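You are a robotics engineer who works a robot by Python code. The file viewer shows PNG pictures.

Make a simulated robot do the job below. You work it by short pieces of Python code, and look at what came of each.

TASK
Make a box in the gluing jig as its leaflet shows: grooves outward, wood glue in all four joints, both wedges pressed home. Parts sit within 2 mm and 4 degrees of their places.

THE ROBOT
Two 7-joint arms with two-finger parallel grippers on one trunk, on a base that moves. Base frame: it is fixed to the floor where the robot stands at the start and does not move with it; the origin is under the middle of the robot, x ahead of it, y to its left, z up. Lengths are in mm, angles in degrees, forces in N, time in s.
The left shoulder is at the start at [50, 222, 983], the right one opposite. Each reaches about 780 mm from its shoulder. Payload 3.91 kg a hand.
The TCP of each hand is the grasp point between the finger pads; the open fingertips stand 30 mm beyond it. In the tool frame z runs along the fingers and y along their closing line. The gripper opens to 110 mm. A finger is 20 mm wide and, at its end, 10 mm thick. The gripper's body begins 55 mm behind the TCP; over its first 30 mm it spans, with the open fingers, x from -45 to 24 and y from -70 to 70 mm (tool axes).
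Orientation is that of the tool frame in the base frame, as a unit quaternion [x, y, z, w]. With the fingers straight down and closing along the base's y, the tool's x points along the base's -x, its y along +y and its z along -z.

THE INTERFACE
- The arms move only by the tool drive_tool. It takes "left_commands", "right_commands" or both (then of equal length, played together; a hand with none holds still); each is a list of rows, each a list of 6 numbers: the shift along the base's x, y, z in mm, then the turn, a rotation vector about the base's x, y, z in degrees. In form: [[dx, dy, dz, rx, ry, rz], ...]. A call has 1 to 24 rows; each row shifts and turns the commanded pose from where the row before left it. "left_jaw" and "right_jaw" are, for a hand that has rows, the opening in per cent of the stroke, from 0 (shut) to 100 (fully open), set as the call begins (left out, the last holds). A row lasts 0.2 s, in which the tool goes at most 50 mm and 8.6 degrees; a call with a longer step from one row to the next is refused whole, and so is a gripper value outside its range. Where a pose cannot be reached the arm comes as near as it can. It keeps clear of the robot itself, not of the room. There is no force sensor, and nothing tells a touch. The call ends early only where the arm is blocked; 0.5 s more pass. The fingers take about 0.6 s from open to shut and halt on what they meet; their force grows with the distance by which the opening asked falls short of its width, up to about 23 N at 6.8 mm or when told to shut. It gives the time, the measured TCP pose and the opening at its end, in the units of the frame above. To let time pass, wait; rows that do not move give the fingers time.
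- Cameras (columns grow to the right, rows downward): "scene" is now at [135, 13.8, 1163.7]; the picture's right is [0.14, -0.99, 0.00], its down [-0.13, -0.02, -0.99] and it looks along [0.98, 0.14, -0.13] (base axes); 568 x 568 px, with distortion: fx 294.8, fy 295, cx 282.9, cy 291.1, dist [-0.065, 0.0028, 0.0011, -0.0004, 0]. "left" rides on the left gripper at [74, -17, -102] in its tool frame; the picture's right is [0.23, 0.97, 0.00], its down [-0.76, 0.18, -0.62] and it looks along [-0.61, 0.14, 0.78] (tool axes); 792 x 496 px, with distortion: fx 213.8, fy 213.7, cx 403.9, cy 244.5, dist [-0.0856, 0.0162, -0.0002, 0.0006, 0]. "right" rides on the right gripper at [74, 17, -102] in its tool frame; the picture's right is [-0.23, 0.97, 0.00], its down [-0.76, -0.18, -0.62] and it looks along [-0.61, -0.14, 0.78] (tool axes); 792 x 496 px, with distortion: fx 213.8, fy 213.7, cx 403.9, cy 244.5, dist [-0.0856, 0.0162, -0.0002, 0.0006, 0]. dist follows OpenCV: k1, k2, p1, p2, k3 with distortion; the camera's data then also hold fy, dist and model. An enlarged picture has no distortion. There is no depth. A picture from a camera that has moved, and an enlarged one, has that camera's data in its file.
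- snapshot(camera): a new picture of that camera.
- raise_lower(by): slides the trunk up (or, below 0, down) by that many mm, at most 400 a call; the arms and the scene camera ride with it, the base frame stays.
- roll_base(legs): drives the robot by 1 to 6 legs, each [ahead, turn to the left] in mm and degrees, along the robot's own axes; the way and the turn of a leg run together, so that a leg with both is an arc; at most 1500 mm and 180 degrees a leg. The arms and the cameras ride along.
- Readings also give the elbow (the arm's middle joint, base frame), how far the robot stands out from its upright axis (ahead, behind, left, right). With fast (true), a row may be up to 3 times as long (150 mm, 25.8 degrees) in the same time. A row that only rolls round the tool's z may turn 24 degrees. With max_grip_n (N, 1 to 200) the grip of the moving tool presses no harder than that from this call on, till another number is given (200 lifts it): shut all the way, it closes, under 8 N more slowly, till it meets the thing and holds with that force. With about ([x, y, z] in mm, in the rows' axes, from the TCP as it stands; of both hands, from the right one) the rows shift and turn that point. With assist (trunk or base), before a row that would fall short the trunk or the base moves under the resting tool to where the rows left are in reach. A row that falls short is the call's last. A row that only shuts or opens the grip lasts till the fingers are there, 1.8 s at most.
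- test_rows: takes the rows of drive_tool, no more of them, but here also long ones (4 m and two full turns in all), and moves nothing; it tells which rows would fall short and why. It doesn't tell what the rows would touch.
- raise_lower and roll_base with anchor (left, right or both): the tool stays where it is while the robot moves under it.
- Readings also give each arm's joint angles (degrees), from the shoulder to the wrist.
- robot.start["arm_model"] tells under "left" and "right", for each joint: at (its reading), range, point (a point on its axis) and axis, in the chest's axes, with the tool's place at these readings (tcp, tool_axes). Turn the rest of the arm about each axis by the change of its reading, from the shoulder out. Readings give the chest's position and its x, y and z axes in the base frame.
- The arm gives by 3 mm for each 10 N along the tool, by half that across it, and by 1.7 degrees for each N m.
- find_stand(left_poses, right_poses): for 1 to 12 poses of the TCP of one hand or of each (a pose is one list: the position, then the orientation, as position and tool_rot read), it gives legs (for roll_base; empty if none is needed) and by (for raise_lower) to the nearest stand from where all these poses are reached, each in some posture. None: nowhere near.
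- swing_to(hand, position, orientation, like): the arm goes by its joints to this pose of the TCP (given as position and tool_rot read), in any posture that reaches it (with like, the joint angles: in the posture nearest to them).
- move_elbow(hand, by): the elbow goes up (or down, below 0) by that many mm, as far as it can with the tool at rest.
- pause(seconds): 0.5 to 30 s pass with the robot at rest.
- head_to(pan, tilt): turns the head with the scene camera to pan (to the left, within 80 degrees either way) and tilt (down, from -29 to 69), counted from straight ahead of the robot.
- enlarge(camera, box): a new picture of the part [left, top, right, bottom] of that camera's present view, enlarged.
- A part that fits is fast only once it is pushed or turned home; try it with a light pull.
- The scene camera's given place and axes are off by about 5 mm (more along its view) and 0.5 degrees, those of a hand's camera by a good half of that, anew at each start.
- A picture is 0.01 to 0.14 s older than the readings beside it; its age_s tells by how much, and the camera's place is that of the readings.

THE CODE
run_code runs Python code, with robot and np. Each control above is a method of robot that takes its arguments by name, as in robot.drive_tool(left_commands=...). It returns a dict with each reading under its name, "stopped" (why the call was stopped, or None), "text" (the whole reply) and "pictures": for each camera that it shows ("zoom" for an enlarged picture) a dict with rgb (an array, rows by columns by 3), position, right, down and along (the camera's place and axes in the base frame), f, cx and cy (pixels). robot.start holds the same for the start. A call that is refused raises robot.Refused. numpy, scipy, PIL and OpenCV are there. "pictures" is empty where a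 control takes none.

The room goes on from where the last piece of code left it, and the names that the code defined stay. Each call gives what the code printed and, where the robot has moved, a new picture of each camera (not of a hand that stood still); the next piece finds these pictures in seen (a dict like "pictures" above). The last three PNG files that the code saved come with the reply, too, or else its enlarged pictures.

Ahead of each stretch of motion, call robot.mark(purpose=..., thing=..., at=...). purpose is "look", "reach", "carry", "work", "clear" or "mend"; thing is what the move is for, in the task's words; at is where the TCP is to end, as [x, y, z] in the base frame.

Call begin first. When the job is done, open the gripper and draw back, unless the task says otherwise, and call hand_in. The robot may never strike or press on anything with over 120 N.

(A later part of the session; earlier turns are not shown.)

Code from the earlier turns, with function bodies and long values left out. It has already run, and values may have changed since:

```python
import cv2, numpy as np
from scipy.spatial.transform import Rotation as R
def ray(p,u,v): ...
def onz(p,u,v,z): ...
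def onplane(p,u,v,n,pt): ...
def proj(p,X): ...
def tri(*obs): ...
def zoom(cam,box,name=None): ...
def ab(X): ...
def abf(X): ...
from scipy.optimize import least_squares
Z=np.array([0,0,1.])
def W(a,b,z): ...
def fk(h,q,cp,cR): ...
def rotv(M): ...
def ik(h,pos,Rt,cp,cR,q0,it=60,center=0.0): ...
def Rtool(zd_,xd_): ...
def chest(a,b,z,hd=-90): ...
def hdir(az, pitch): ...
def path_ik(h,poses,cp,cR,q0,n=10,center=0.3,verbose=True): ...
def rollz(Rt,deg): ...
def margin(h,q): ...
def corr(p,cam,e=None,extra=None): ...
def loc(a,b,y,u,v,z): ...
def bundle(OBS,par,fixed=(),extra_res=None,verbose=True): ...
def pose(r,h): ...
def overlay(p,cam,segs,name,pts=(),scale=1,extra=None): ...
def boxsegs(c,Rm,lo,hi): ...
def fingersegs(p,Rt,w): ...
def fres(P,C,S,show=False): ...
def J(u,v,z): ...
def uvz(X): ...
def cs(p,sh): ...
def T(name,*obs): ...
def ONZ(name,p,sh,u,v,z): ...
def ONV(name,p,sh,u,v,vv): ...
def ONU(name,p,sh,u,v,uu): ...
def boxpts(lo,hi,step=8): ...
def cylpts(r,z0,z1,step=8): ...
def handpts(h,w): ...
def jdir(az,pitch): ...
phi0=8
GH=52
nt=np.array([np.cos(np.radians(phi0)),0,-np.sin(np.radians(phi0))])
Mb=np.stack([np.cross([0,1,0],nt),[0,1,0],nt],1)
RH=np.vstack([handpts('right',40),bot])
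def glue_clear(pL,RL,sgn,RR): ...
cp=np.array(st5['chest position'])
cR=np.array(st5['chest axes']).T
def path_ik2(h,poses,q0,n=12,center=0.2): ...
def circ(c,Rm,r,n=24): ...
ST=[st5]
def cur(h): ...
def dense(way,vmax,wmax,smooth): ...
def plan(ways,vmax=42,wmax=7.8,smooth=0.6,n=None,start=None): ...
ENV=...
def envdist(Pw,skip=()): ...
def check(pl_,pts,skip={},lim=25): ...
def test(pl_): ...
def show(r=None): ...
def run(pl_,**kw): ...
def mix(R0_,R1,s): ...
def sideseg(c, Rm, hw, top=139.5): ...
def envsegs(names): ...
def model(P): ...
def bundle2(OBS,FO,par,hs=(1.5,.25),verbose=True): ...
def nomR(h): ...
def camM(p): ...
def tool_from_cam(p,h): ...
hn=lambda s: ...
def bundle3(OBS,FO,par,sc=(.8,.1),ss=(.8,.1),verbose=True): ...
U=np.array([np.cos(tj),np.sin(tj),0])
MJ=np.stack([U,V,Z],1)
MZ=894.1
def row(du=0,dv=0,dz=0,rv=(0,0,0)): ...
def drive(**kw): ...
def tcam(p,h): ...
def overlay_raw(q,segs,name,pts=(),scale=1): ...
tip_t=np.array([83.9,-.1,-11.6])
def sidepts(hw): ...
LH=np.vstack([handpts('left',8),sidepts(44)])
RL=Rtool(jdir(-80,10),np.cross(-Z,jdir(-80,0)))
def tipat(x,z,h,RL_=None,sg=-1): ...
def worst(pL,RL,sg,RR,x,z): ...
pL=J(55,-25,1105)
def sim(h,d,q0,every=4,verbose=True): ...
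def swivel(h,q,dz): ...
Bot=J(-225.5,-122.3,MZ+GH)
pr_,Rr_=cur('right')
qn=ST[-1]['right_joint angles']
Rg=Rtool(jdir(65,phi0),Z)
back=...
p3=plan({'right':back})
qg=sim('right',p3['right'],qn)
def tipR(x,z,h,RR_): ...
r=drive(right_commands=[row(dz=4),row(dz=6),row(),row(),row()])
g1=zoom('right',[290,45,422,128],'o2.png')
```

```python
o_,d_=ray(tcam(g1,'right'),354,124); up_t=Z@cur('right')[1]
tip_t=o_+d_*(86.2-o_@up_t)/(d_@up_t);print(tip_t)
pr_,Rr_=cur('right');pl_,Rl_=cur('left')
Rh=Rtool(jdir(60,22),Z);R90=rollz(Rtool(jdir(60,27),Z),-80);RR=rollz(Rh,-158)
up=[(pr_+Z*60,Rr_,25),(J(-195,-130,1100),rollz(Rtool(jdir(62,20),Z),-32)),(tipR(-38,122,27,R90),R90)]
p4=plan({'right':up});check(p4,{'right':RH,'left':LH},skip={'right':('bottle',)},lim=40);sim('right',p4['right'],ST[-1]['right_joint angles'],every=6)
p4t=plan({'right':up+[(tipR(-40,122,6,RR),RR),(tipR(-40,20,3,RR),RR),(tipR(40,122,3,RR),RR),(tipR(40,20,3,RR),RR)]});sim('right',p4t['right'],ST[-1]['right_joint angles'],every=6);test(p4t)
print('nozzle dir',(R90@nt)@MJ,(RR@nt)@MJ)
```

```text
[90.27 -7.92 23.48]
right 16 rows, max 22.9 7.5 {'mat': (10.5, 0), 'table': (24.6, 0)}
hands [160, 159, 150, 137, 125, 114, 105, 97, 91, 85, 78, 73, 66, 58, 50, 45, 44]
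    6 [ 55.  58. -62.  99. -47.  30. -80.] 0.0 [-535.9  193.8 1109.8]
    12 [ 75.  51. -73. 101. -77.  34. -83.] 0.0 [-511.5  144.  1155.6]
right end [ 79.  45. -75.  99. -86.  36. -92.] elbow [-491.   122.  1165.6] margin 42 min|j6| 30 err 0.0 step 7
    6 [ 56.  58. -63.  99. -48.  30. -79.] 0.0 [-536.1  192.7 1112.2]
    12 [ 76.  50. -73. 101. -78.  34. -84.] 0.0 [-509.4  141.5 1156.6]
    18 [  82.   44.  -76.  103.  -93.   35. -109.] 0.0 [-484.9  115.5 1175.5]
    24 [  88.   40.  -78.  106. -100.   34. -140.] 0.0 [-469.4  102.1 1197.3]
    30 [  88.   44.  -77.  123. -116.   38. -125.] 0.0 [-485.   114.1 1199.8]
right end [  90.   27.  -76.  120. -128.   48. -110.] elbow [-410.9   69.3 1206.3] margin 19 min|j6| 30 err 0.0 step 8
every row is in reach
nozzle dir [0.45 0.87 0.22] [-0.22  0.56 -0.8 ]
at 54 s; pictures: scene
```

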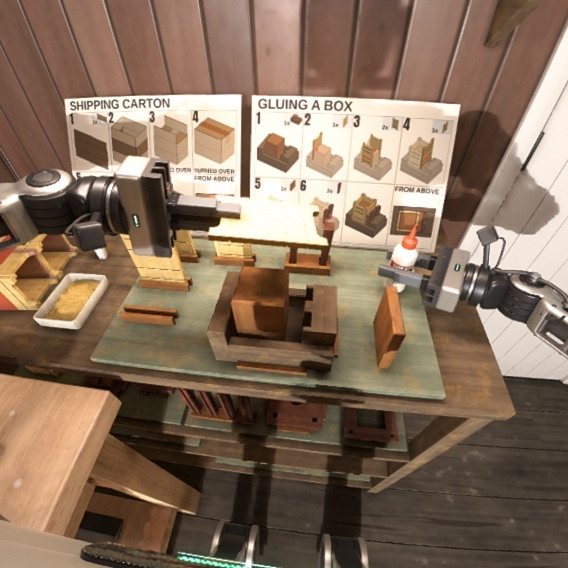

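```python
tip_t=o_+d_*(-13-o_[2])/d_[2];print(tip_t)
up=[(pr_+Z*60,Rr_,25),(J(-195,-130,1100),rollz(Rtool(jdir(62,20),Z),-32)),(tipR(-38,122,27,R90),R90)]
p4=plan({'right':up});check(p4,{'right':RH,'left':LH},skip={'right':('bottle',)},lim=40)
robot.mark(purpose='carry',thing='wood glue bottle to the first wide side',at=tipR(-38,122,27,R90).round().tolist())
r=run(p4);show();print(uvz(tipR(-38,122,27,R90)))
```

```text
[ 86.2   -0.92 -13.  ]
right 16 rows, max 22.9 7.5 {'mat': (10.5, 0), 'table': (24.6, 0)}
hands [160, 159, 150, 137, 125, 114, 105, 97, 90, 82, 73, 62, 50, 36, 25, 22, 21]
t 57.5 stopped None chest z 1201.6
left [  54.2  -23.5 1105.4] z [-0.97, -0.174, -0.17] x [-0.177, 0.984, 0.003] w 7.4 q [75.2, 69.3, -85.0, 113.3, 163.3, -36.0, 3.4] elb [ 420.2  231.4 1171.9]
right [-102.6 -160.6 1097.3] z [0.77, -0.45, -0.453] x [0.565, 0.811, 0.153] w 38.7 q [77.1, 40.1, -76.0, 95.6, -90.7, 33.8, -89.5] elb [-469.1  109.3 1152.3]
[-100.  -160.5 1095.9]
at 58 s; pictures: scene, right
```

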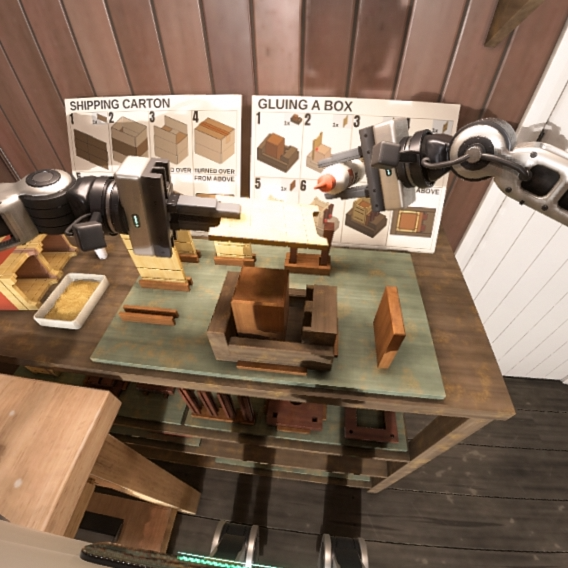

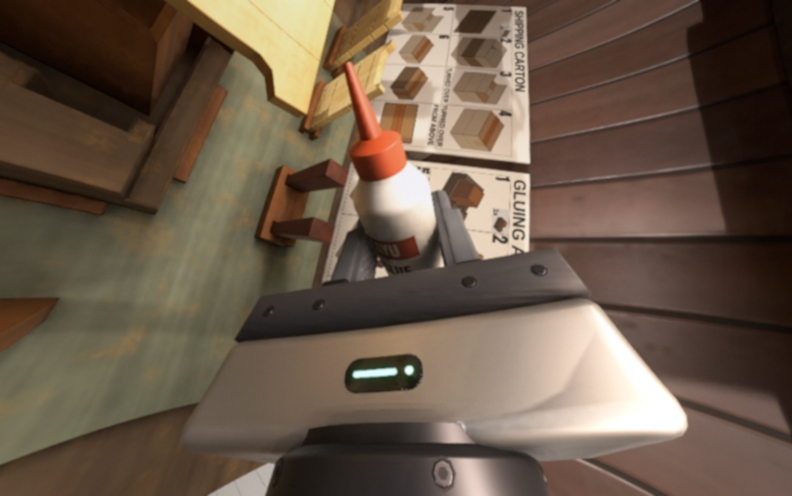

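```python
st8=ST[-1]
h1=zoom('scene',[200,140,350,290],'o1.png');h2=zoom('right',[225,20,385,125],'o2.png');h3=zoom('left',[340,100,472,183],'o3.png')
```

```text
at 58 s; pictures: o1.png, o2.png, o3.png
```

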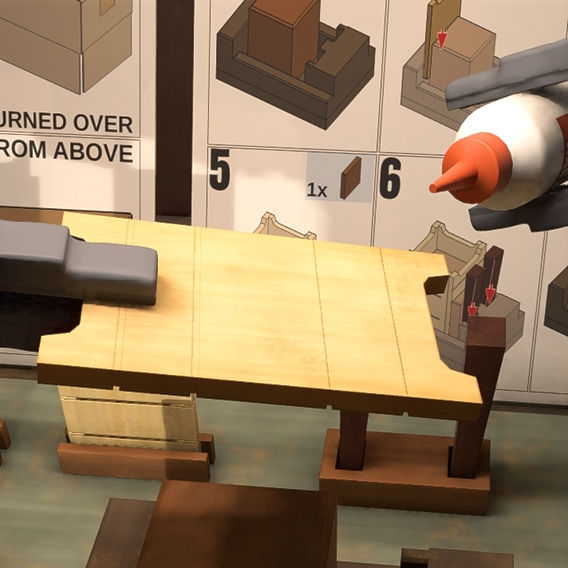

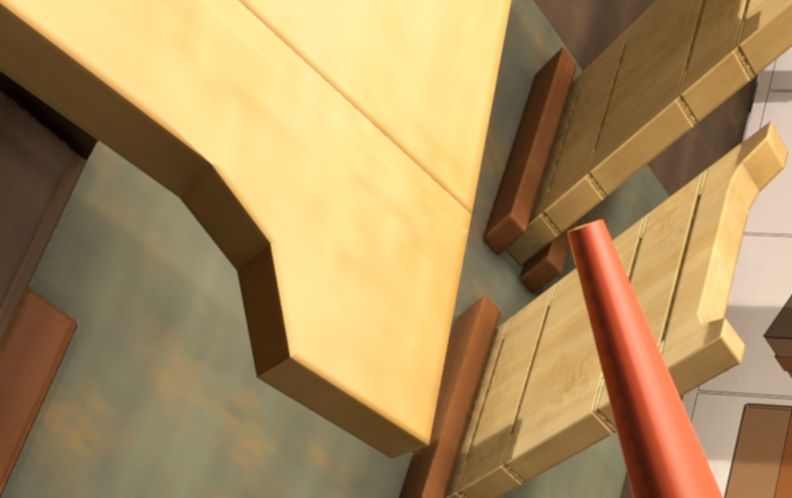

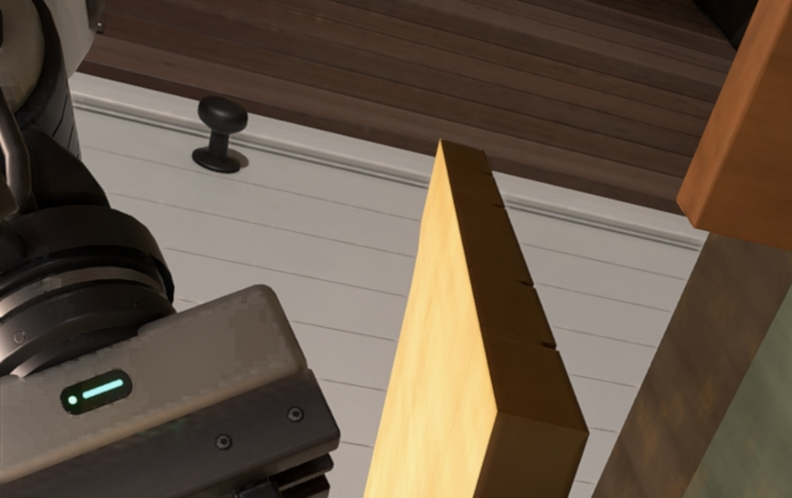

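```python
h4=zoom('left',[320,120,480,240],'o1.png')
pl_,Rl_=cur('left');pr_,Rr_=cur('right')
print(proj(tcam(h4,'left'),(pr_+Rr_@tip_t-pl_)@Rl_),(pr_+Rr_@tip_t-pl_)@Rl_)
print(proj(tcam(h3,'left'),[[44.6,-4,136.6],[44.6,4,136.6],[44.6,-4,-3.4],[44.6,4,-3.4]]))
```

```text
[[286.31 321.99]] [-39.06 -31.74 123.71]
[[438.3  139.03]
 [482.51 150.84]
 [497.19 413.93]
 [589.51 435.68]]
at 58 s; pictures: o1.png
```

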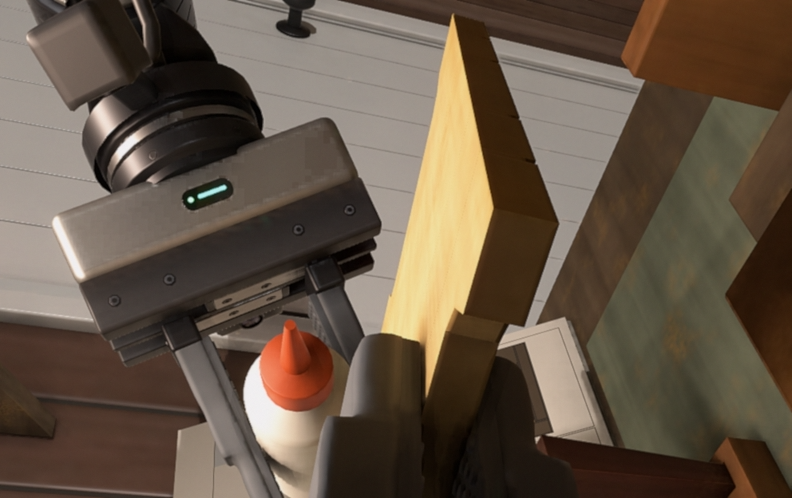

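```python
def toframe(q,t,Rm):
    q=dict(q); q['position']=(q['position']-t)@Rm
    for k in('right','down','along'): q[k]=q[k]@Rm
    return q
def pnp(q,X,uv,sp=1.5,sr=.2,verbose=True):
    X=np.array(X,float);uv=np.array(uv,float);c=X.mean(0)
    def mk(e):
        Rr_=R.from_rotvec(np.radians(e[3:])).as_matrix();p=dict(q);p['position']=c+Rr_@(q['position']-c)+e[:3]
        for k in('right','down','along'): p[k]=Rr_@q[k]
        return p
    s=least_squares(lambda e:np.r_[(proj(mk(e),X)-uv).ravel()/1.2,e[:3]/sp,e[3:]/sr],np.zeros(6))
    if verbose: print('pnp',s.x,'res',np.abs(proj(mk(s.x),X)-uv).max().round(1))
    return mk(s.x)
ox=.6
sB=pnp(toframe(corr(h1,'scene'),pl_,Rl_),[[-44+ox,-4,-3.4],[-44+ox,-4,136.6],[44+ox,-4,136.6],[44+ox,-4,-3.4],[44+ox,4,136.6],[44+ox,4,-3.4]],[(63,212),(443,254),(481,404),(38,364),(477,419),(38,383)])
rB=pnp(toframe(corr(h2,'right'),pl_,Rl_),[[-44+ox,-4,136.6],[-44+ox,4,136.6]],[(430,445),(393,458)])
Xt,e=tri((sB,432,188),(tcam(h4,'left'),290,324));print(Xt,e)
Xt2,e=tri((sB,432,188),(tcam(h4,'left'),290,324),(rB,587,226));print(Xt2,e)
print('depth from right cam',(Xt-rB['position'])@rB['along'],(tip_t-tcam(h2,'right')['position'])@tcam(h2,'right')['along'])
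print(proj(tcam(h2,'right'),tip_t))
```

```text
pnp [-1.06 -1.07  1.59 -0.03  0.11 -0.04] res 2.1
pnp [-1.38 -1.42 -1.46  0.01  0.    0.  ] res 0.4
[-40.39 -30.85 125.32] [0.2, 0.2]
[-40.31 -30.9  125.23] [0.2, 0.2, 0.1]
depth from right cam 69.57286841622309 69.82729207437703
[[585.37 224.86]]
at 58 s; pictures: none, as the robot has not moved
```

```python
def tipplan(tip0,R0_,targets,vmax=12,wmax=7.8,smooth=.5,n=None):
    # targets: (tip in left-tool frame, right orientation[, speed])
    pl_,Rl_=LP
    way=[(pl_+Rl_@np.array(t[0],float),t[1])+tuple(t[2:]) for t in targets]
    d=plan({'right':way},vmax=vmax,wmax=wmax,smooth=smooth,n=n,start={'right':(pl_+Rl_@np.array(tip0,float),R0_)})['right']
    d['p']=d['p']-d['R']@tip_t; d['rows'][:,:3]=np.diff(d['p'],axis=0); return {'right':d}
LP=(pl_,Rl_)
p5=tipplan(Xt2,Rr_,[((-39,-26,122),mix(Rr_,RR,.6)),((-39,-10,122),RR)])
check(p5,{'right':RH,'left':LH},lim=40);sim('right',p5['right'],ST[-1]['right_joint angles'],verbose=False)
robot.mark(purpose='work',thing='wood glue on the first wide side',at=p5['right']['p'][-1].round().tolist())
r=run(p5);show();print(uvz(p5['right']['p'][-1]))
k1=zoom('scene',[200,140,350,290],'o1.png');k2=zoom('right',[270,10,430,115],'o2.png');k3=zoom('left',[335,140,467,223],'o3.png')
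```

```text
right 12 rows, max 11.7 8.0 {'bottle': (24.7, 0)}
hands [24, 24, 26, 29, 32, 35, 37, 38, 38, 36, 33, 29, 29]
right end [  86.   34.  -79.  101. -103.   32. -145.] elbow [-444.4   86.2 1189. ] margin 27 min|j6| 32 err 0.0 step 6
t 60.4 stopped None chest z 1197.7
left [  54.   -23.6 1105.4] z [-0.97, -0.174, -0.17] x [-0.177, 0.984, 0.003] w 7.4 q [75.9, 69.4, -84.9, 113.5, 163.1, -36.1, 4.3] elb [ 418.2  233.6 1167.4]
right [ -36.1 -128.7 1163.5] z [0.804, -0.461, -0.376] x [-0.115, 0.499, -0.859] w 38.7 q [87.5, 34.0, -79.7, 101.0, -103.3, 32.0, -144.2] elb [-446.    85.9 1191.8]
[ -38.2 -131.7 1164. ]
at 60 s; pictures: scene, right, o1.png, o2.png, o3.png
```

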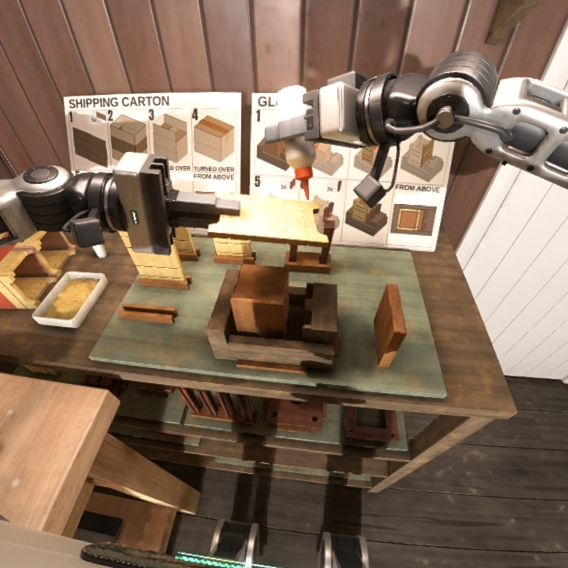

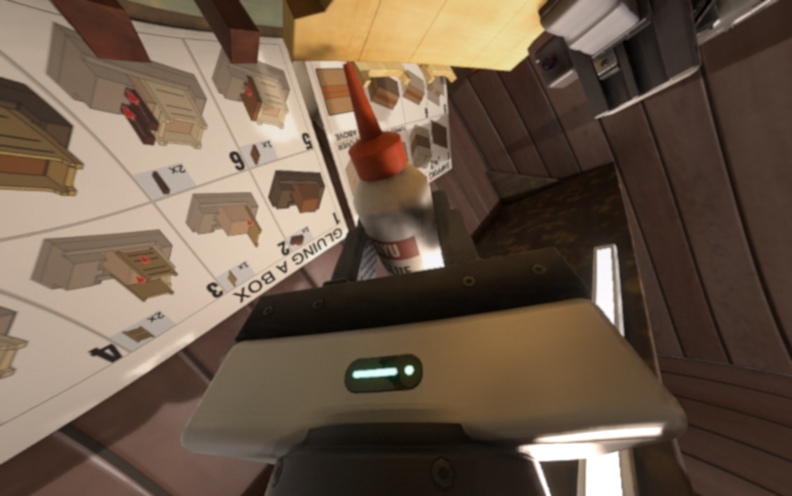

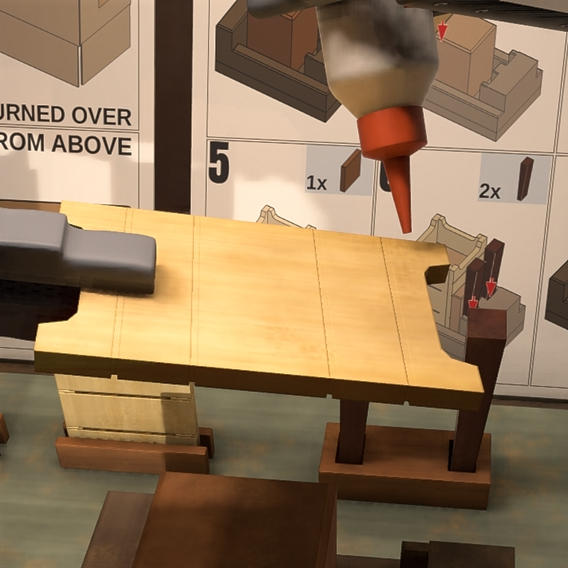

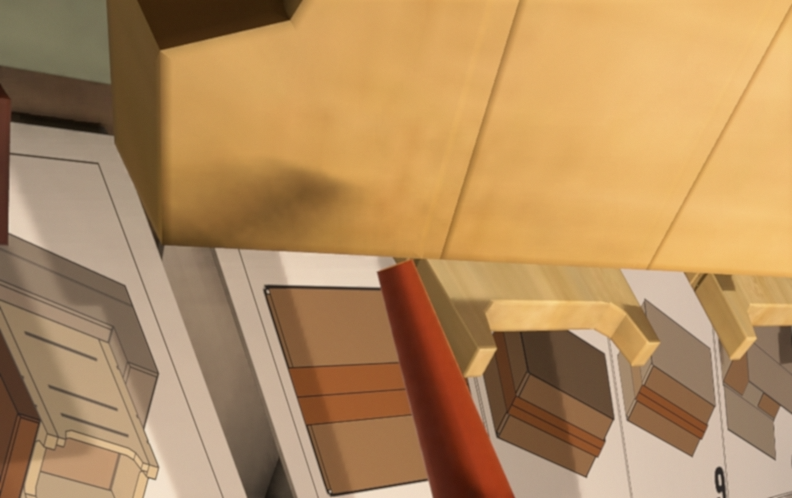

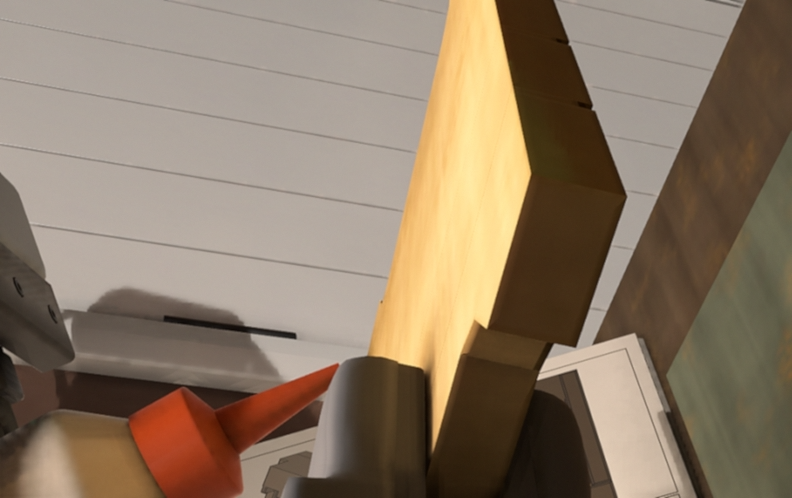

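```python
def bcorn(sg=-1): return [[-44+ox,4*sg,-3.4],[-44+ox,4*sg,136.6],[44+ox,4*sg,136.6],[44+ox,4*sg,-3.4],[44+ox,-4*sg,136.6],[44+ox,-4*sg,-3.4]]
pl_,Rl_=cur('left');pr_,Rr_=cur('right')
sB=pnp(toframe(corr(k1,'scene'),pl_,Rl_),bcorn(),[(60,200),(444,243),(483,393),(34,352),(479,409),(35,371)])
rB=pnp(toframe(corr(k2,'right'),pl_,Rl_),[[-44+ox,-4,136.6]],[(164,245)])
Xt,e=tri((sB,408,232),(tcam(k3,'left'),338,368));print(Xt,e)
Xt2,e=tri((sB,408,232),(tcam(k3,'left'),338,368),(rB,396,265));print(Xt2,e, proj(tcam(k2,'right'),tip_t))
```

```text
pnp [-1.63 -0.71  1.77 -0.01  0.13 -0.05] res 1.9
pnp [-0.89 -1.   -0.17 -0.    0.   -0.  ] res 0.0
[-38.56  -9.73 120.74] [0.2, 0.2]
[-38.24  -9.8  120.45] [0.3, 0.3, 0.2] [[394.54 264.91]]
at 60 s; pictures: none, as the robot has not moved
```

```python
def brow(dx=0,dy=0,dz=0): return np.r_[Rl_@np.array([dx,dy,dz]),0,0,0].round(3).tolist()
robot.mark(purpose='work',thing='wood glue on the first wide side',at=(pr_-Rl_[:,2]*12).round().tolist())
r=drive(right_commands=[brow(-1,2.6,0)]+[brow(dz=-2.5)]*5,max_grip_n=20);show()
r=drive(right_commands=[brow()],max_grip_n=12);show()
k1=zoom('scene',[250,155,345,250],'o1.png');k2=zoom('right',[270,10,430,115],'o2.png');k3=zoom('left',[335,140,467,223],'o3.png')
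```

```text
t 62.0 stopped None chest z 1197.7
left [  54.2  -23.6 1105.4] z [-0.97, -0.174, -0.17] x [-0.177, 0.984, 0.003] w 7.4 q [75.9, 69.4, -84.9, 113.5, 163.1, -36.1, 4.3] elb [ 418.2  233.6 1167.4]
right [ -22.8 -129.8 1163.5] z [0.802, -0.463, -0.376] x [-0.115, 0.499, -0.859] w 38.4 q [87.5, 31.9, -79.8, 100.3, -105.7, 32.4, -141.8] elb [-435.9   79.2 1186.7]
t 62.7 stopped None chest z 1197.7
left [  54.2  -23.6 1105.4] z [-0.97, -0.174, -0.17] x [-0.177, 0.984, 0.003] w 7.4 q [75.9, 69.4, -84.9, 113.5, 163.1, -36.1, 4.3] elb [ 418.2  233.6 1167.4]
right [ -22.7 -130.  1163.1] z [0.802, -0.463, -0.376] x [-0.115, 0.499, -0.859] w 39.1 q [87.4, 31.9, -79.8, 100.3, -105.7, 32.3, -141.8] elb [-435.9   79.2 1186.7]
at 63 s; pictures: scene, right, o1.png, o2.png, o3.png
```

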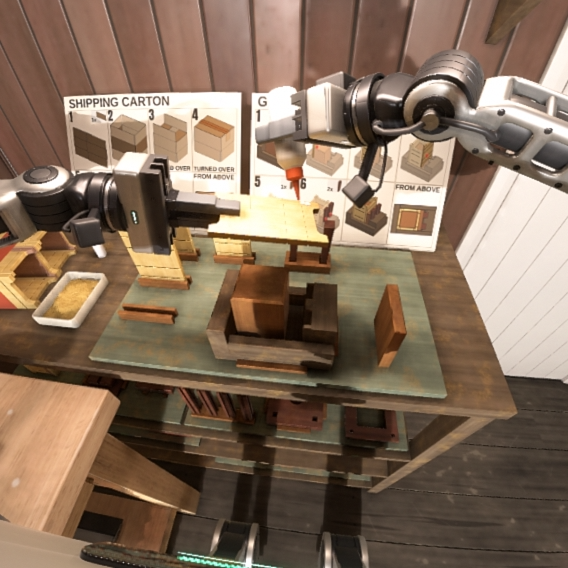

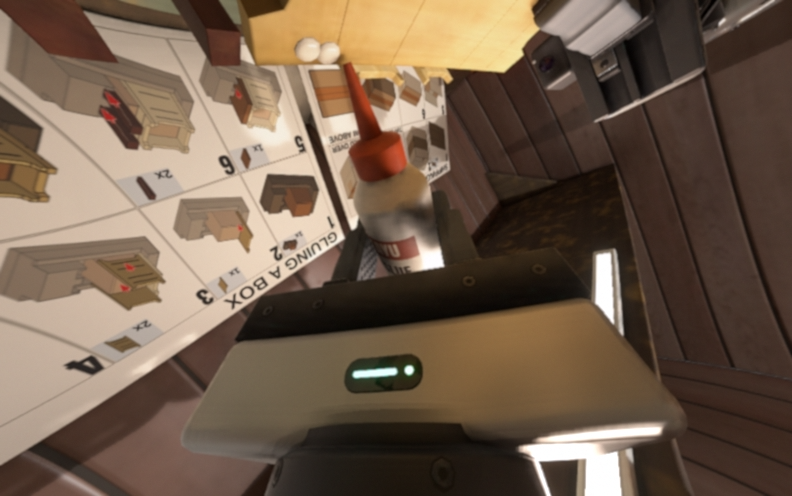

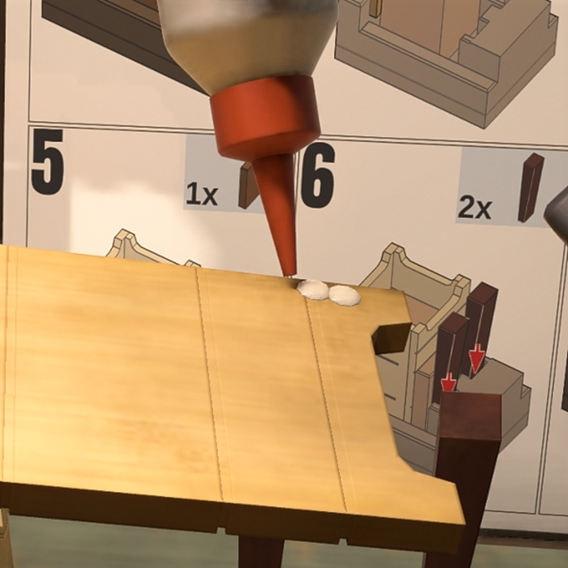

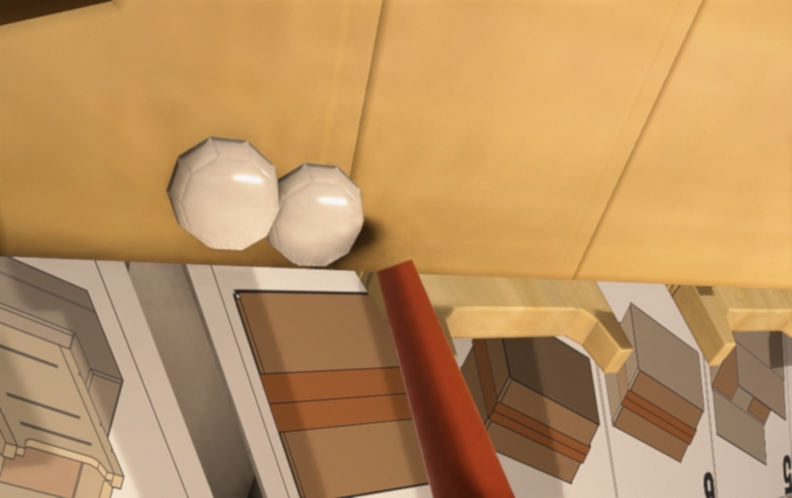

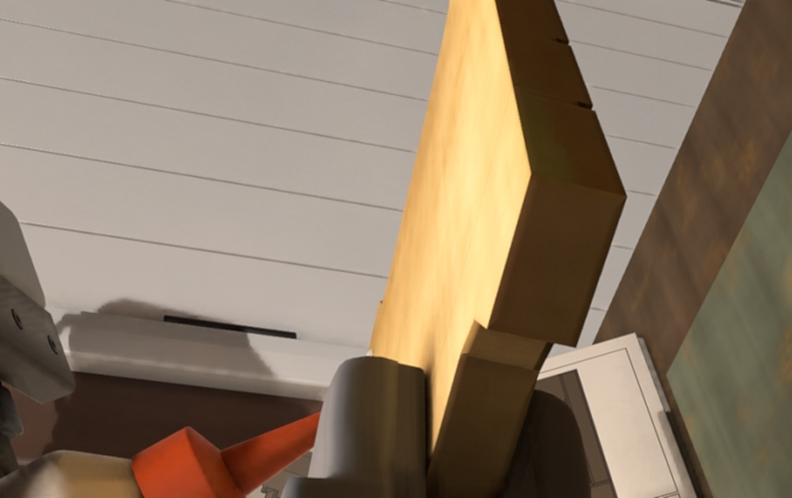

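```python
sB2=dict(k1); 
for k in('position','right','down','along'): sB2[k]=sB[k]
for uv in((344,296),(313,290)): print(onplane(sB2,*uv,[0,1,0],[0,-5,0]))
print('edge',onplane(sB2,198,267,[0,1,0],[0,-4,0]),onplane(sB2,405,291,[0,1,0],[0,-4,0]))
rB=pnp(toframe(corr(k2,'right'),pl_,Rl_),[[-44+ox,-4,onplane(sB2,198,267,[0,1,0],[0,-4,0])[2]]],[(575,278)])
print(tri((sB2,290,275),(rB,396,265)))
for uv in((222,193),(316,214)): print(onplane(rB,*uv,[0,1,0],[0,-5,0]))
```

```text
[-35.63  -5.   121.09]
[-36.76  -5.   113.84]
edge [-43.03  -4.    87.36] [-42.64  -4.   137.05]
pnp [-1.63  0.29  1.88  0.   -0.   -0.  ] res 0.2
(array([-41.11,  -5.7 , 108.68]), [0.0, 0.0])
[-36.83  -5.   123.43]
[-37.86  -5.   116.09]
at 63 s; pictures: none, as the robot has not moved
```

```python
robot.mark(purpose='work',thing='wood glue on the first wide side',at=(cur('right')[0]-Rl_[:,2]*88).round().tolist())
r=drive(right_commands=[brow(-.9,0,-1)]+[brow(dz=-3.8)]*23,max_grip_n=22);show()
r=drive(right_commands=[brow()],max_grip_n=13);show()
k1=zoom('scene',[200,140,350,290],'o1.png');k2=zoom('right',[170,0,430,150],'o2.png')
```

```text
t 67.9 stopped None chest z 1197.7
left [  54.3  -23.5 1104.9] z [-0.97, -0.174, -0.172] x [-0.177, 0.984, 0.005] w 7.4 q [75.9, 69.4, -85.0, 113.5, 163.0, -36.1, 4.4] elb [ 418.4  229.5 1168.5]
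right [  62.8 -112.1 1176. ] z [0.804, -0.459, -0.377] x [-0.116, 0.501, -0.858] w 38.8 q [88.9, 17.2, -79.2, 94.8, -118.3, 37.0, -127.9] elb [-365.6   51.4 1195.8]
t 68.4 stopped None chest z 1197.7
left [  54.1  -23.6 1105. ] z [-0.97, -0.174, -0.172] x [-0.177, 0.984, 0.005] w 7.4 q [75.9, 69.4, -85.0, 113.4, 163.0, -36.1, 4.4] elb [ 421.2  232.4 1168.4]
right [  62.5 -112.4 1176. ] z [0.804, -0.458, -0.379] x [-0.116, 0.504, -0.856] w 38.9 q [88.9, 17.3, -79.2, 94.7, -118.0, 37.1, -128.0] elb [-365.6   51.4 1195.8]
at 68 s; pictures: scene, right, o1.png, o2.png
```

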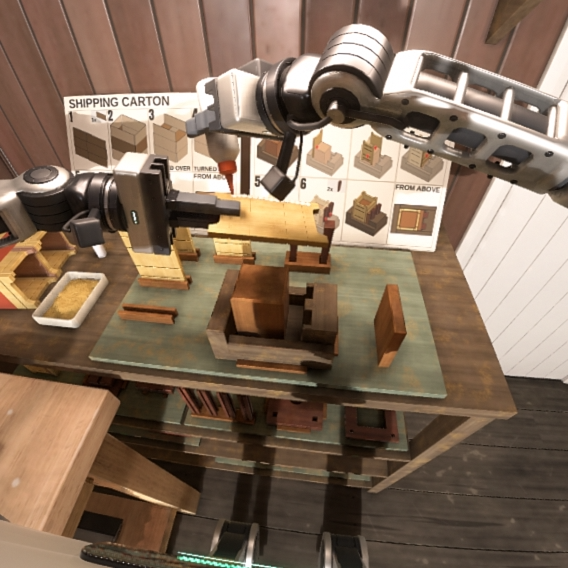

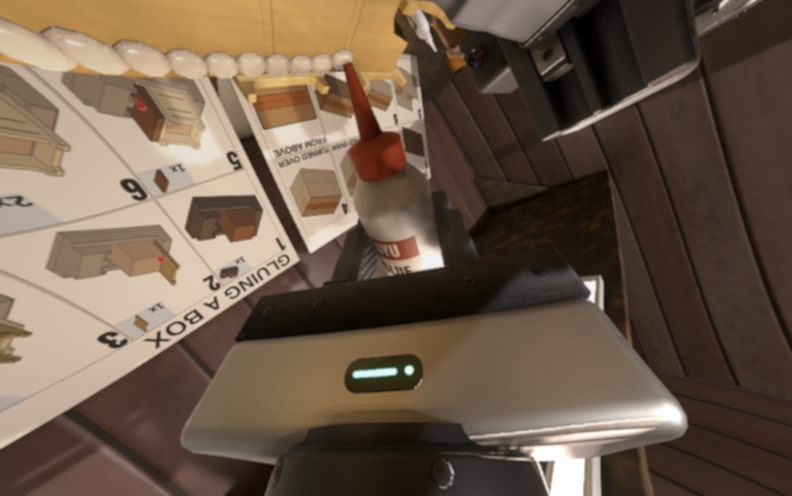

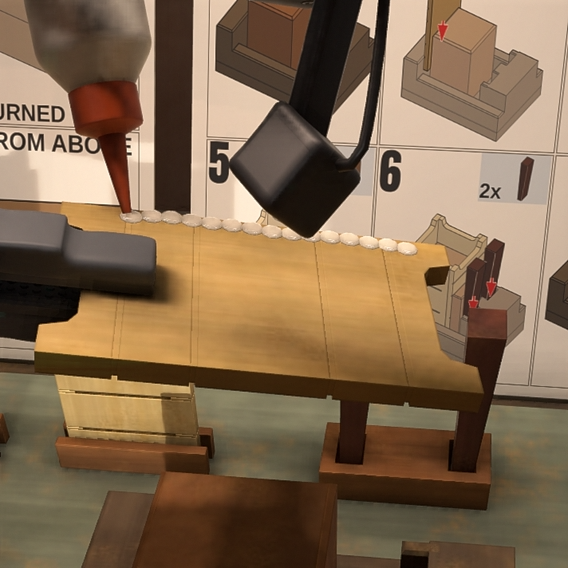

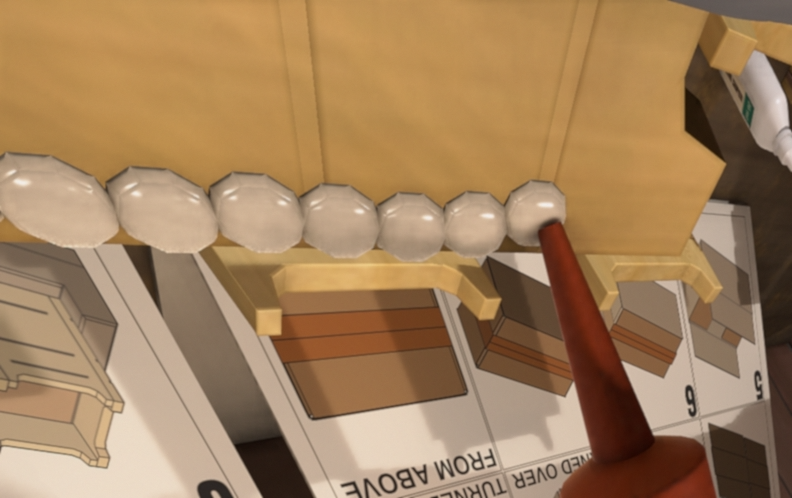

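```python
pl_,Rl_=cur('left');pr_,Rr_=cur('right')
sB=pnp(toframe(corr(k1,'scene'),pl_,Rl_),bcorn(),[(60,202),(444,244),(483,394),(34,353),(479,410),(35,372)])
rB=pnp(toframe(corr(k2,'right'),pl_,Rl_),[[-44+ox,-4,-3.4]],[(681,256)])
print(proj(tcam(k2,'right'),tip_t))
Xt2,e=tri((sB,127,214),(rB,550,224));print(Xt2,e)
o_,d_=ray(rB,550,224);print(o_+d_*np.linalg.norm(tip_t-tcam(k2,'right')['position']))
for uv in((537,212),(475,224),(410,226),(340,220),(257,212),(162,208)): print(onplane(rB,*uv,[0,1,0],[0,-5,0]))
print(onplane(rB,215,246,[0,1,0],[0,-4,0]),onplane(rB,20,242,[0,1,0],[0,-4,0]))
```

```text
pnp [-1.79 -0.52  1.8  -0.11  0.16 -0.03] res 1.8
pnp [-0.91 -0.24  0.69 -0.   -0.    0.  ] res 0.1
[[548.72 225.45]]
[-38.33  -4.94  19.82] [0.0, 0.0]
[-37.36  -5.86  20.51]
[-36.82  -5.    21.92]
[-38.75  -5.    29.19]
[-39.36  -5.    36.42]
[-39.02  -5.    43.44]
[-38.58  -5.    50.75]
[-38.65  -5.    58.14]
[-43.55  -4.    54.81] [-43.61  -4.    69.19]
at 68 s; pictures: none, as the robot has not moved
```

```python
LP=(pl_,Rl_)
p6=tipplan((-38,-5.5,20),Rr_,[((-30,-32,28),Rr_),((30,-32,28),Rr_),((38.3,-8.5,20),Rr_,8)],vmax=18,smooth=.6)
RHn=np.vstack([RH,cylpts(4,108-GH,125-GH,4)@Mb.T])+[2,0,-1]*np.array([1,1,1])*0
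check(p6,{'right':RHn,'left':LH},lim=40)
robot.mark(purpose='work',thing='wood glue on the first wide side',at=p6['right']['p'][-1].round().tolist())
r=run(p6);show()
k1=zoom('scene',[200,140,350,290],'o1.png');k2=zoom('right',[270,10,430,115],'o2.png');k3=zoom('left',[345,125,477,208],'o3.png')
```

```text
right 11 rows, max 17.3 0.0 {}
hands [10, 12, 22, 33, 25, 22, 22, 19, 15, 12, 9, 8]
t 71.0 stopped None chest z 1197.7
left [  54.2  -23.6 1105.4] z [-0.97, -0.173, -0.169] x [-0.176, 0.984, 0.005] w 7.4 q [75.9, 69.4, -84.9, 113.5, 163.1, -36.1, 4.3] elb [ 421.2  232.4 1168.4]
right [  48.5  -39.1 1181.5] z [0.803, -0.462, -0.378] x [-0.116, 0.501, -0.858] w 38.9 q [87.9, 21.9, -77.1, 112.9, -129.4, 46.0, -112.6] elb [-385.5   60.5 1190.8]
at 71 s; pictures: scene, right, o1.png, o2.png, o3.png
```

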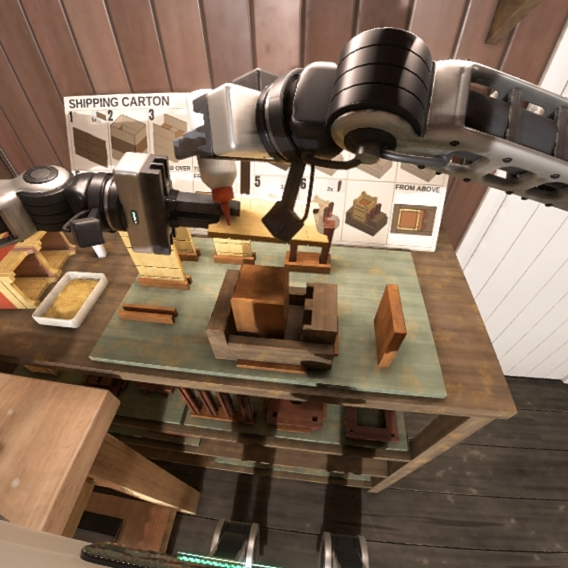

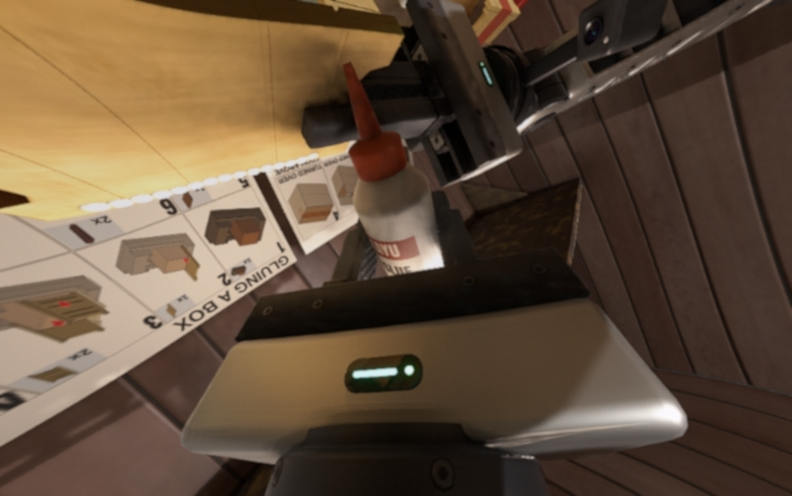

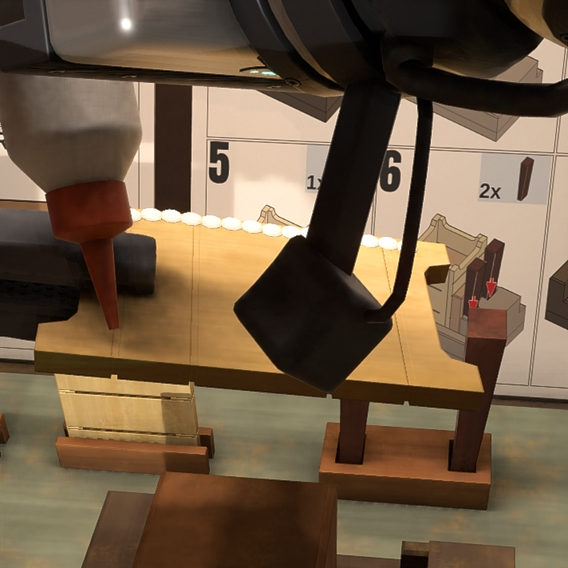

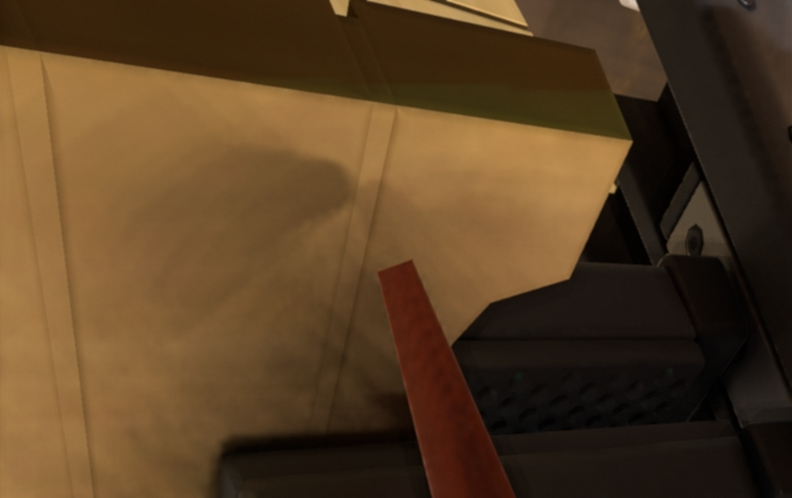

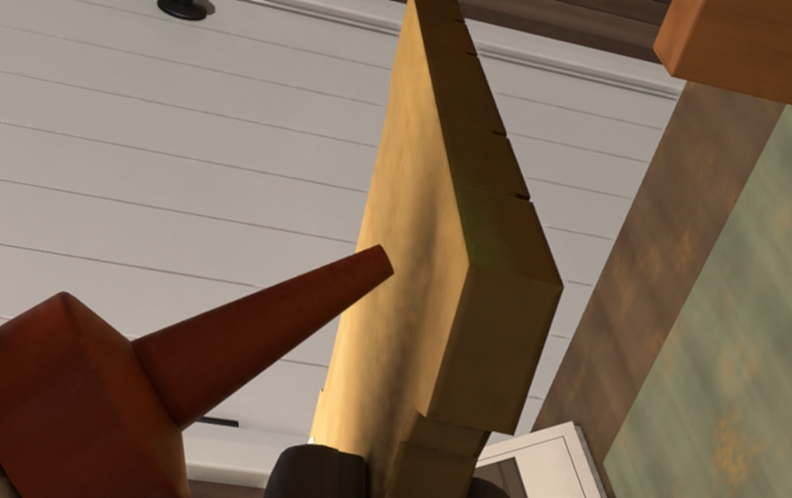

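```python
pl_,Rl_=cur('left');pr_,Rr_=cur('right')
sB=pnp(toframe(corr(k1,'scene'),pl_,Rl_),bcorn()[1:],[(444,243),(483,393),(34,352),(479,409),(35,371)])
rB=pnp(toframe(corr(k2,'right'),pl_,Rl_),[[44+ox,-4,-3.4],[44+ox,4,-3.4]],[(633,141),(597,48)])
print(tri((sB,114,328),(tcam(k3,'left'),387,259)));Xt2,e=tri((sB,114,328),(tcam(k3,'left'),387,259),(rB,396,265));print(Xt2,e)
print(tri((tcam(k3,'left'),387,259),(rB,396,265)))
print('nozzle dir',(Rr_@nt)@Rl_, 'gravity',-Z@Rl_)
```

```text
pnp [-1.39 -0.99  1.58 -0.05  0.09 -0.05] res 1.9
pnp [-0.63 -0.26 -0.85  0.01  0.    0.04] res 0.7
(array([36.27, -8.54, 19.49]), [0.3, 0.3])
[36.18 -8.5  19.61] [0.3, 0.3, 0.1]
(array([36.24, -8.41, 19.77]), [0.1, 0.1])
nozzle dir [0.59 0.77 0.26] gravity [-0.    0.99  0.17]
at 71 s; pictures: none, as the robot has not moved
```

```python
robot.mark(purpose='work',thing='wood glue on the first wide side',at=(pr_+Rl_[:,2]*102).round().tolist())
r=drive(right_commands=[brow(1.8,1.3,0)])
r=drive(right_commands=[brow(dz=1.5)]+[brow(dz=4.35)]*23,max_grip_n=23)
r=drive(right_commands=[brow()],max_grip_n=13);show()
k1=zoom('scene',[200,140,350,290],'o1.png');k2=zoom('right',[300,0,560,150],'o2.png');k3=zoom('left',[345,110,477,193],'o3.png')
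```

```text
t 77.3 stopped None chest z 1198.0
left [  54.1  -23.6 1105.4] z [-0.97, -0.173, -0.169] x [-0.176, 0.984, 0.005] w 7.4 q [76.3, 69.4, -85.3, 113.5, 163.3, -36.1, 4.3] elb [ 421.2  232.4 1168.4]
right [ -49.1  -56.1 1161.9] z [0.803, -0.46, -0.378] x [-0.115, 0.502, -0.857] w 38.9 q [87.9, 41.9, -79.9, 119.8, -117.2, 35.5, -125.3] elb [-474.8  107.6 1194.1]
at 77 s; pictures: scene, right, o1.png, o2.png, o3.png
```

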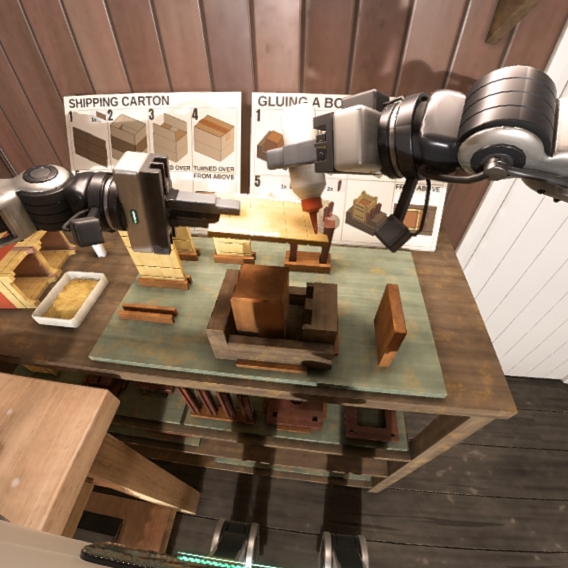

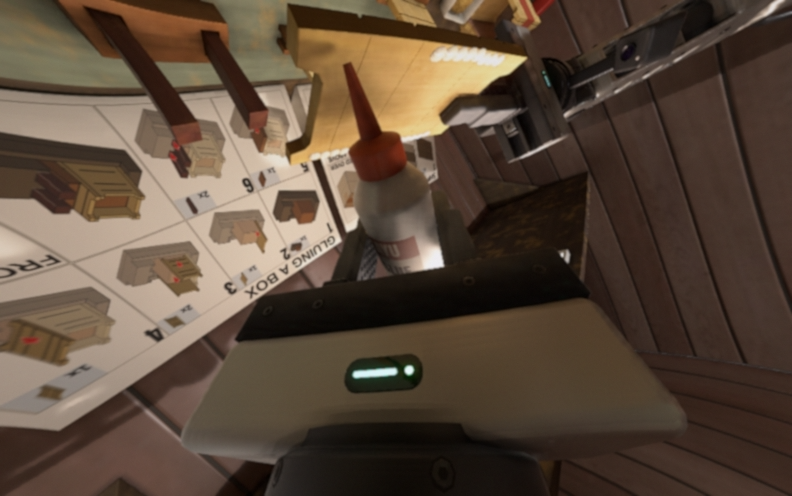

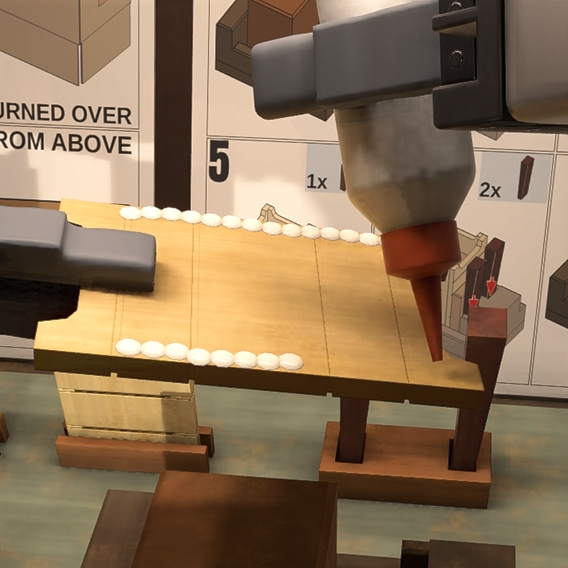

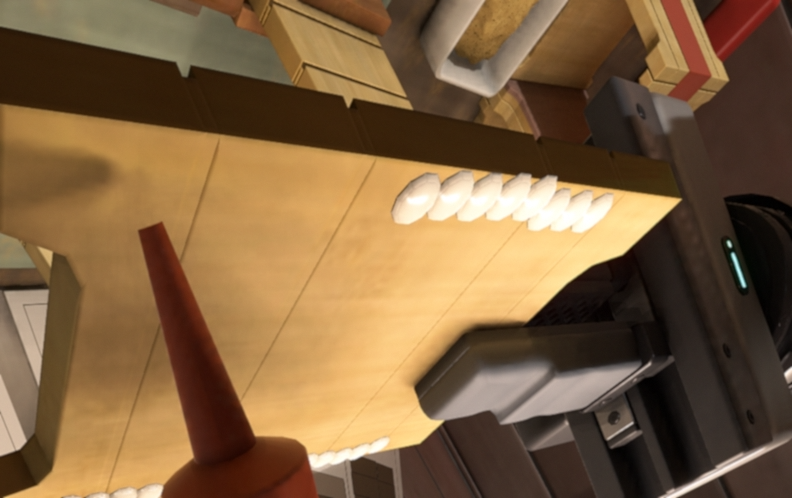

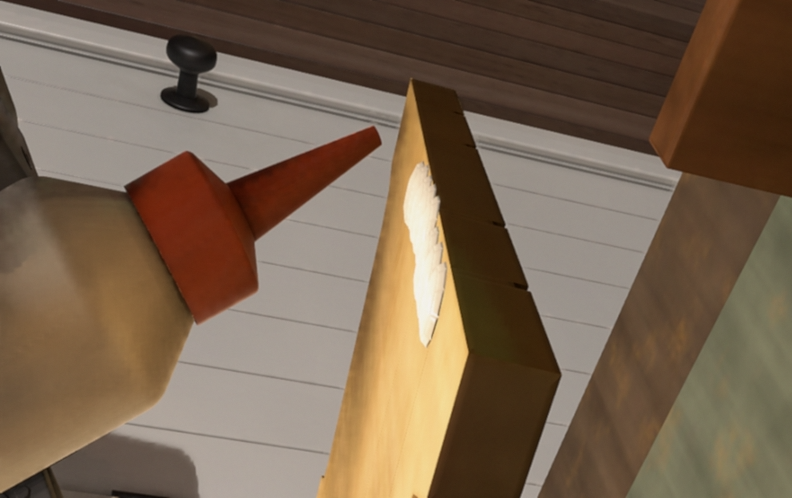

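```python
pl_,Rl_=cur('left');pr_,Rr_=cur('right')
sB=pnp(toframe(corr(k1,'scene'),pl_,Rl_),[bcorn()[i] for i in(0,2,3,4,5)],[(59,198),(483,391),(33,350),(479,408),(34,369)])
print(tri((sB,437,360),(tcam(k3,'left'),378,135)))
for uv in((128,346),(152,348),(176,351),(199,356),(222,357),(245,359),(268,360),(291,361)): print(onplane(sB,*uv,[0,1,0],[0,-5,0]))
m1=zoom('scene',[203,250,343,390],'o1.png');m2=zoom('left',[440,60,740,300],'o2.png');m3=zoom('right',[0,0,330,150],'o3.png')
```

```text
pnp [-1.93 -0.74  1.88  0.02  0.13 -0.07] res 1.6
(array([ 37.45,  -8.19, 121.07]), [0.2, 0.2])
[40.37 -5.   24.34]
[40.26 -5.   31.56]
[40.65 -5.   38.86]
[42.11 -5.   45.89]
[41.55 -5.   52.94]
[41.49 -5.   60.05]
[40.92 -5.   67.23]
[40.34 -5.   74.46]
at 77 s; pictures: o1.png, o2.png, o3.png
```

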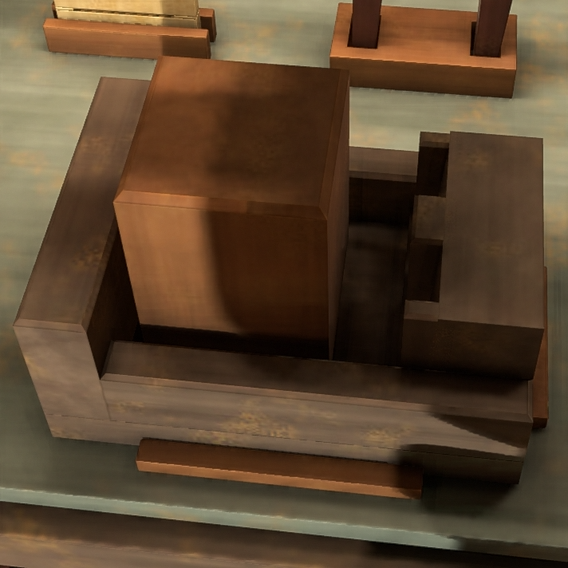

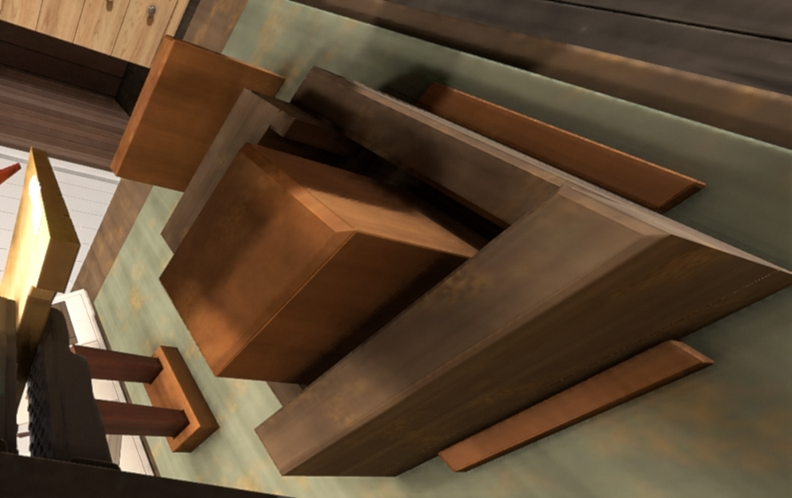

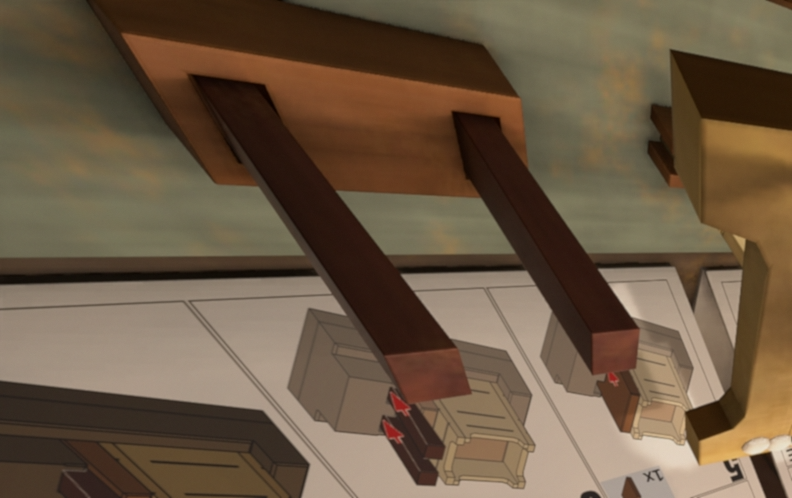

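```python
robot.mark(purpose='work',thing='wood glue on the first wide side',at=(pr_-Rl_[:,2]*40).round().tolist())
r=drive(right_commands=[brow(.6,1.7,0)]+[brow(dz=-3.4)]*12,max_grip_n=22)
r=drive(right_commands=[brow()],max_grip_n=13);show()
k1=zoom('scene',[200,140,350,290],'o1.png');k2=zoom('right',[230,0,490,150],'o2.png');k3=zoom('left',[345,110,477,193],'o3.png')
```

```text
t 80.7 stopped None chest z 1198.0
left [  54.1  -23.6 1105.3] z [-0.97, -0.173, -0.169] x [-0.176, 0.984, 0.005] w 7.4 q [76.3, 69.4, -85.3, 113.5, 163.3, -36.1, 4.3] elb [ 421.2  232.4 1168.4]
right [  -8.4  -47.6 1166.5] z [0.803, -0.46, -0.378] x [-0.115, 0.502, -0.857] w 38.9 q [87.4, 33.8, -78.6, 118.0, -124.0, 40.0, -118.2] elb [-440.5   88.4 1187. ]
at 81 s; pictures: scene, right, o1.png, o2.png, o3.png
```

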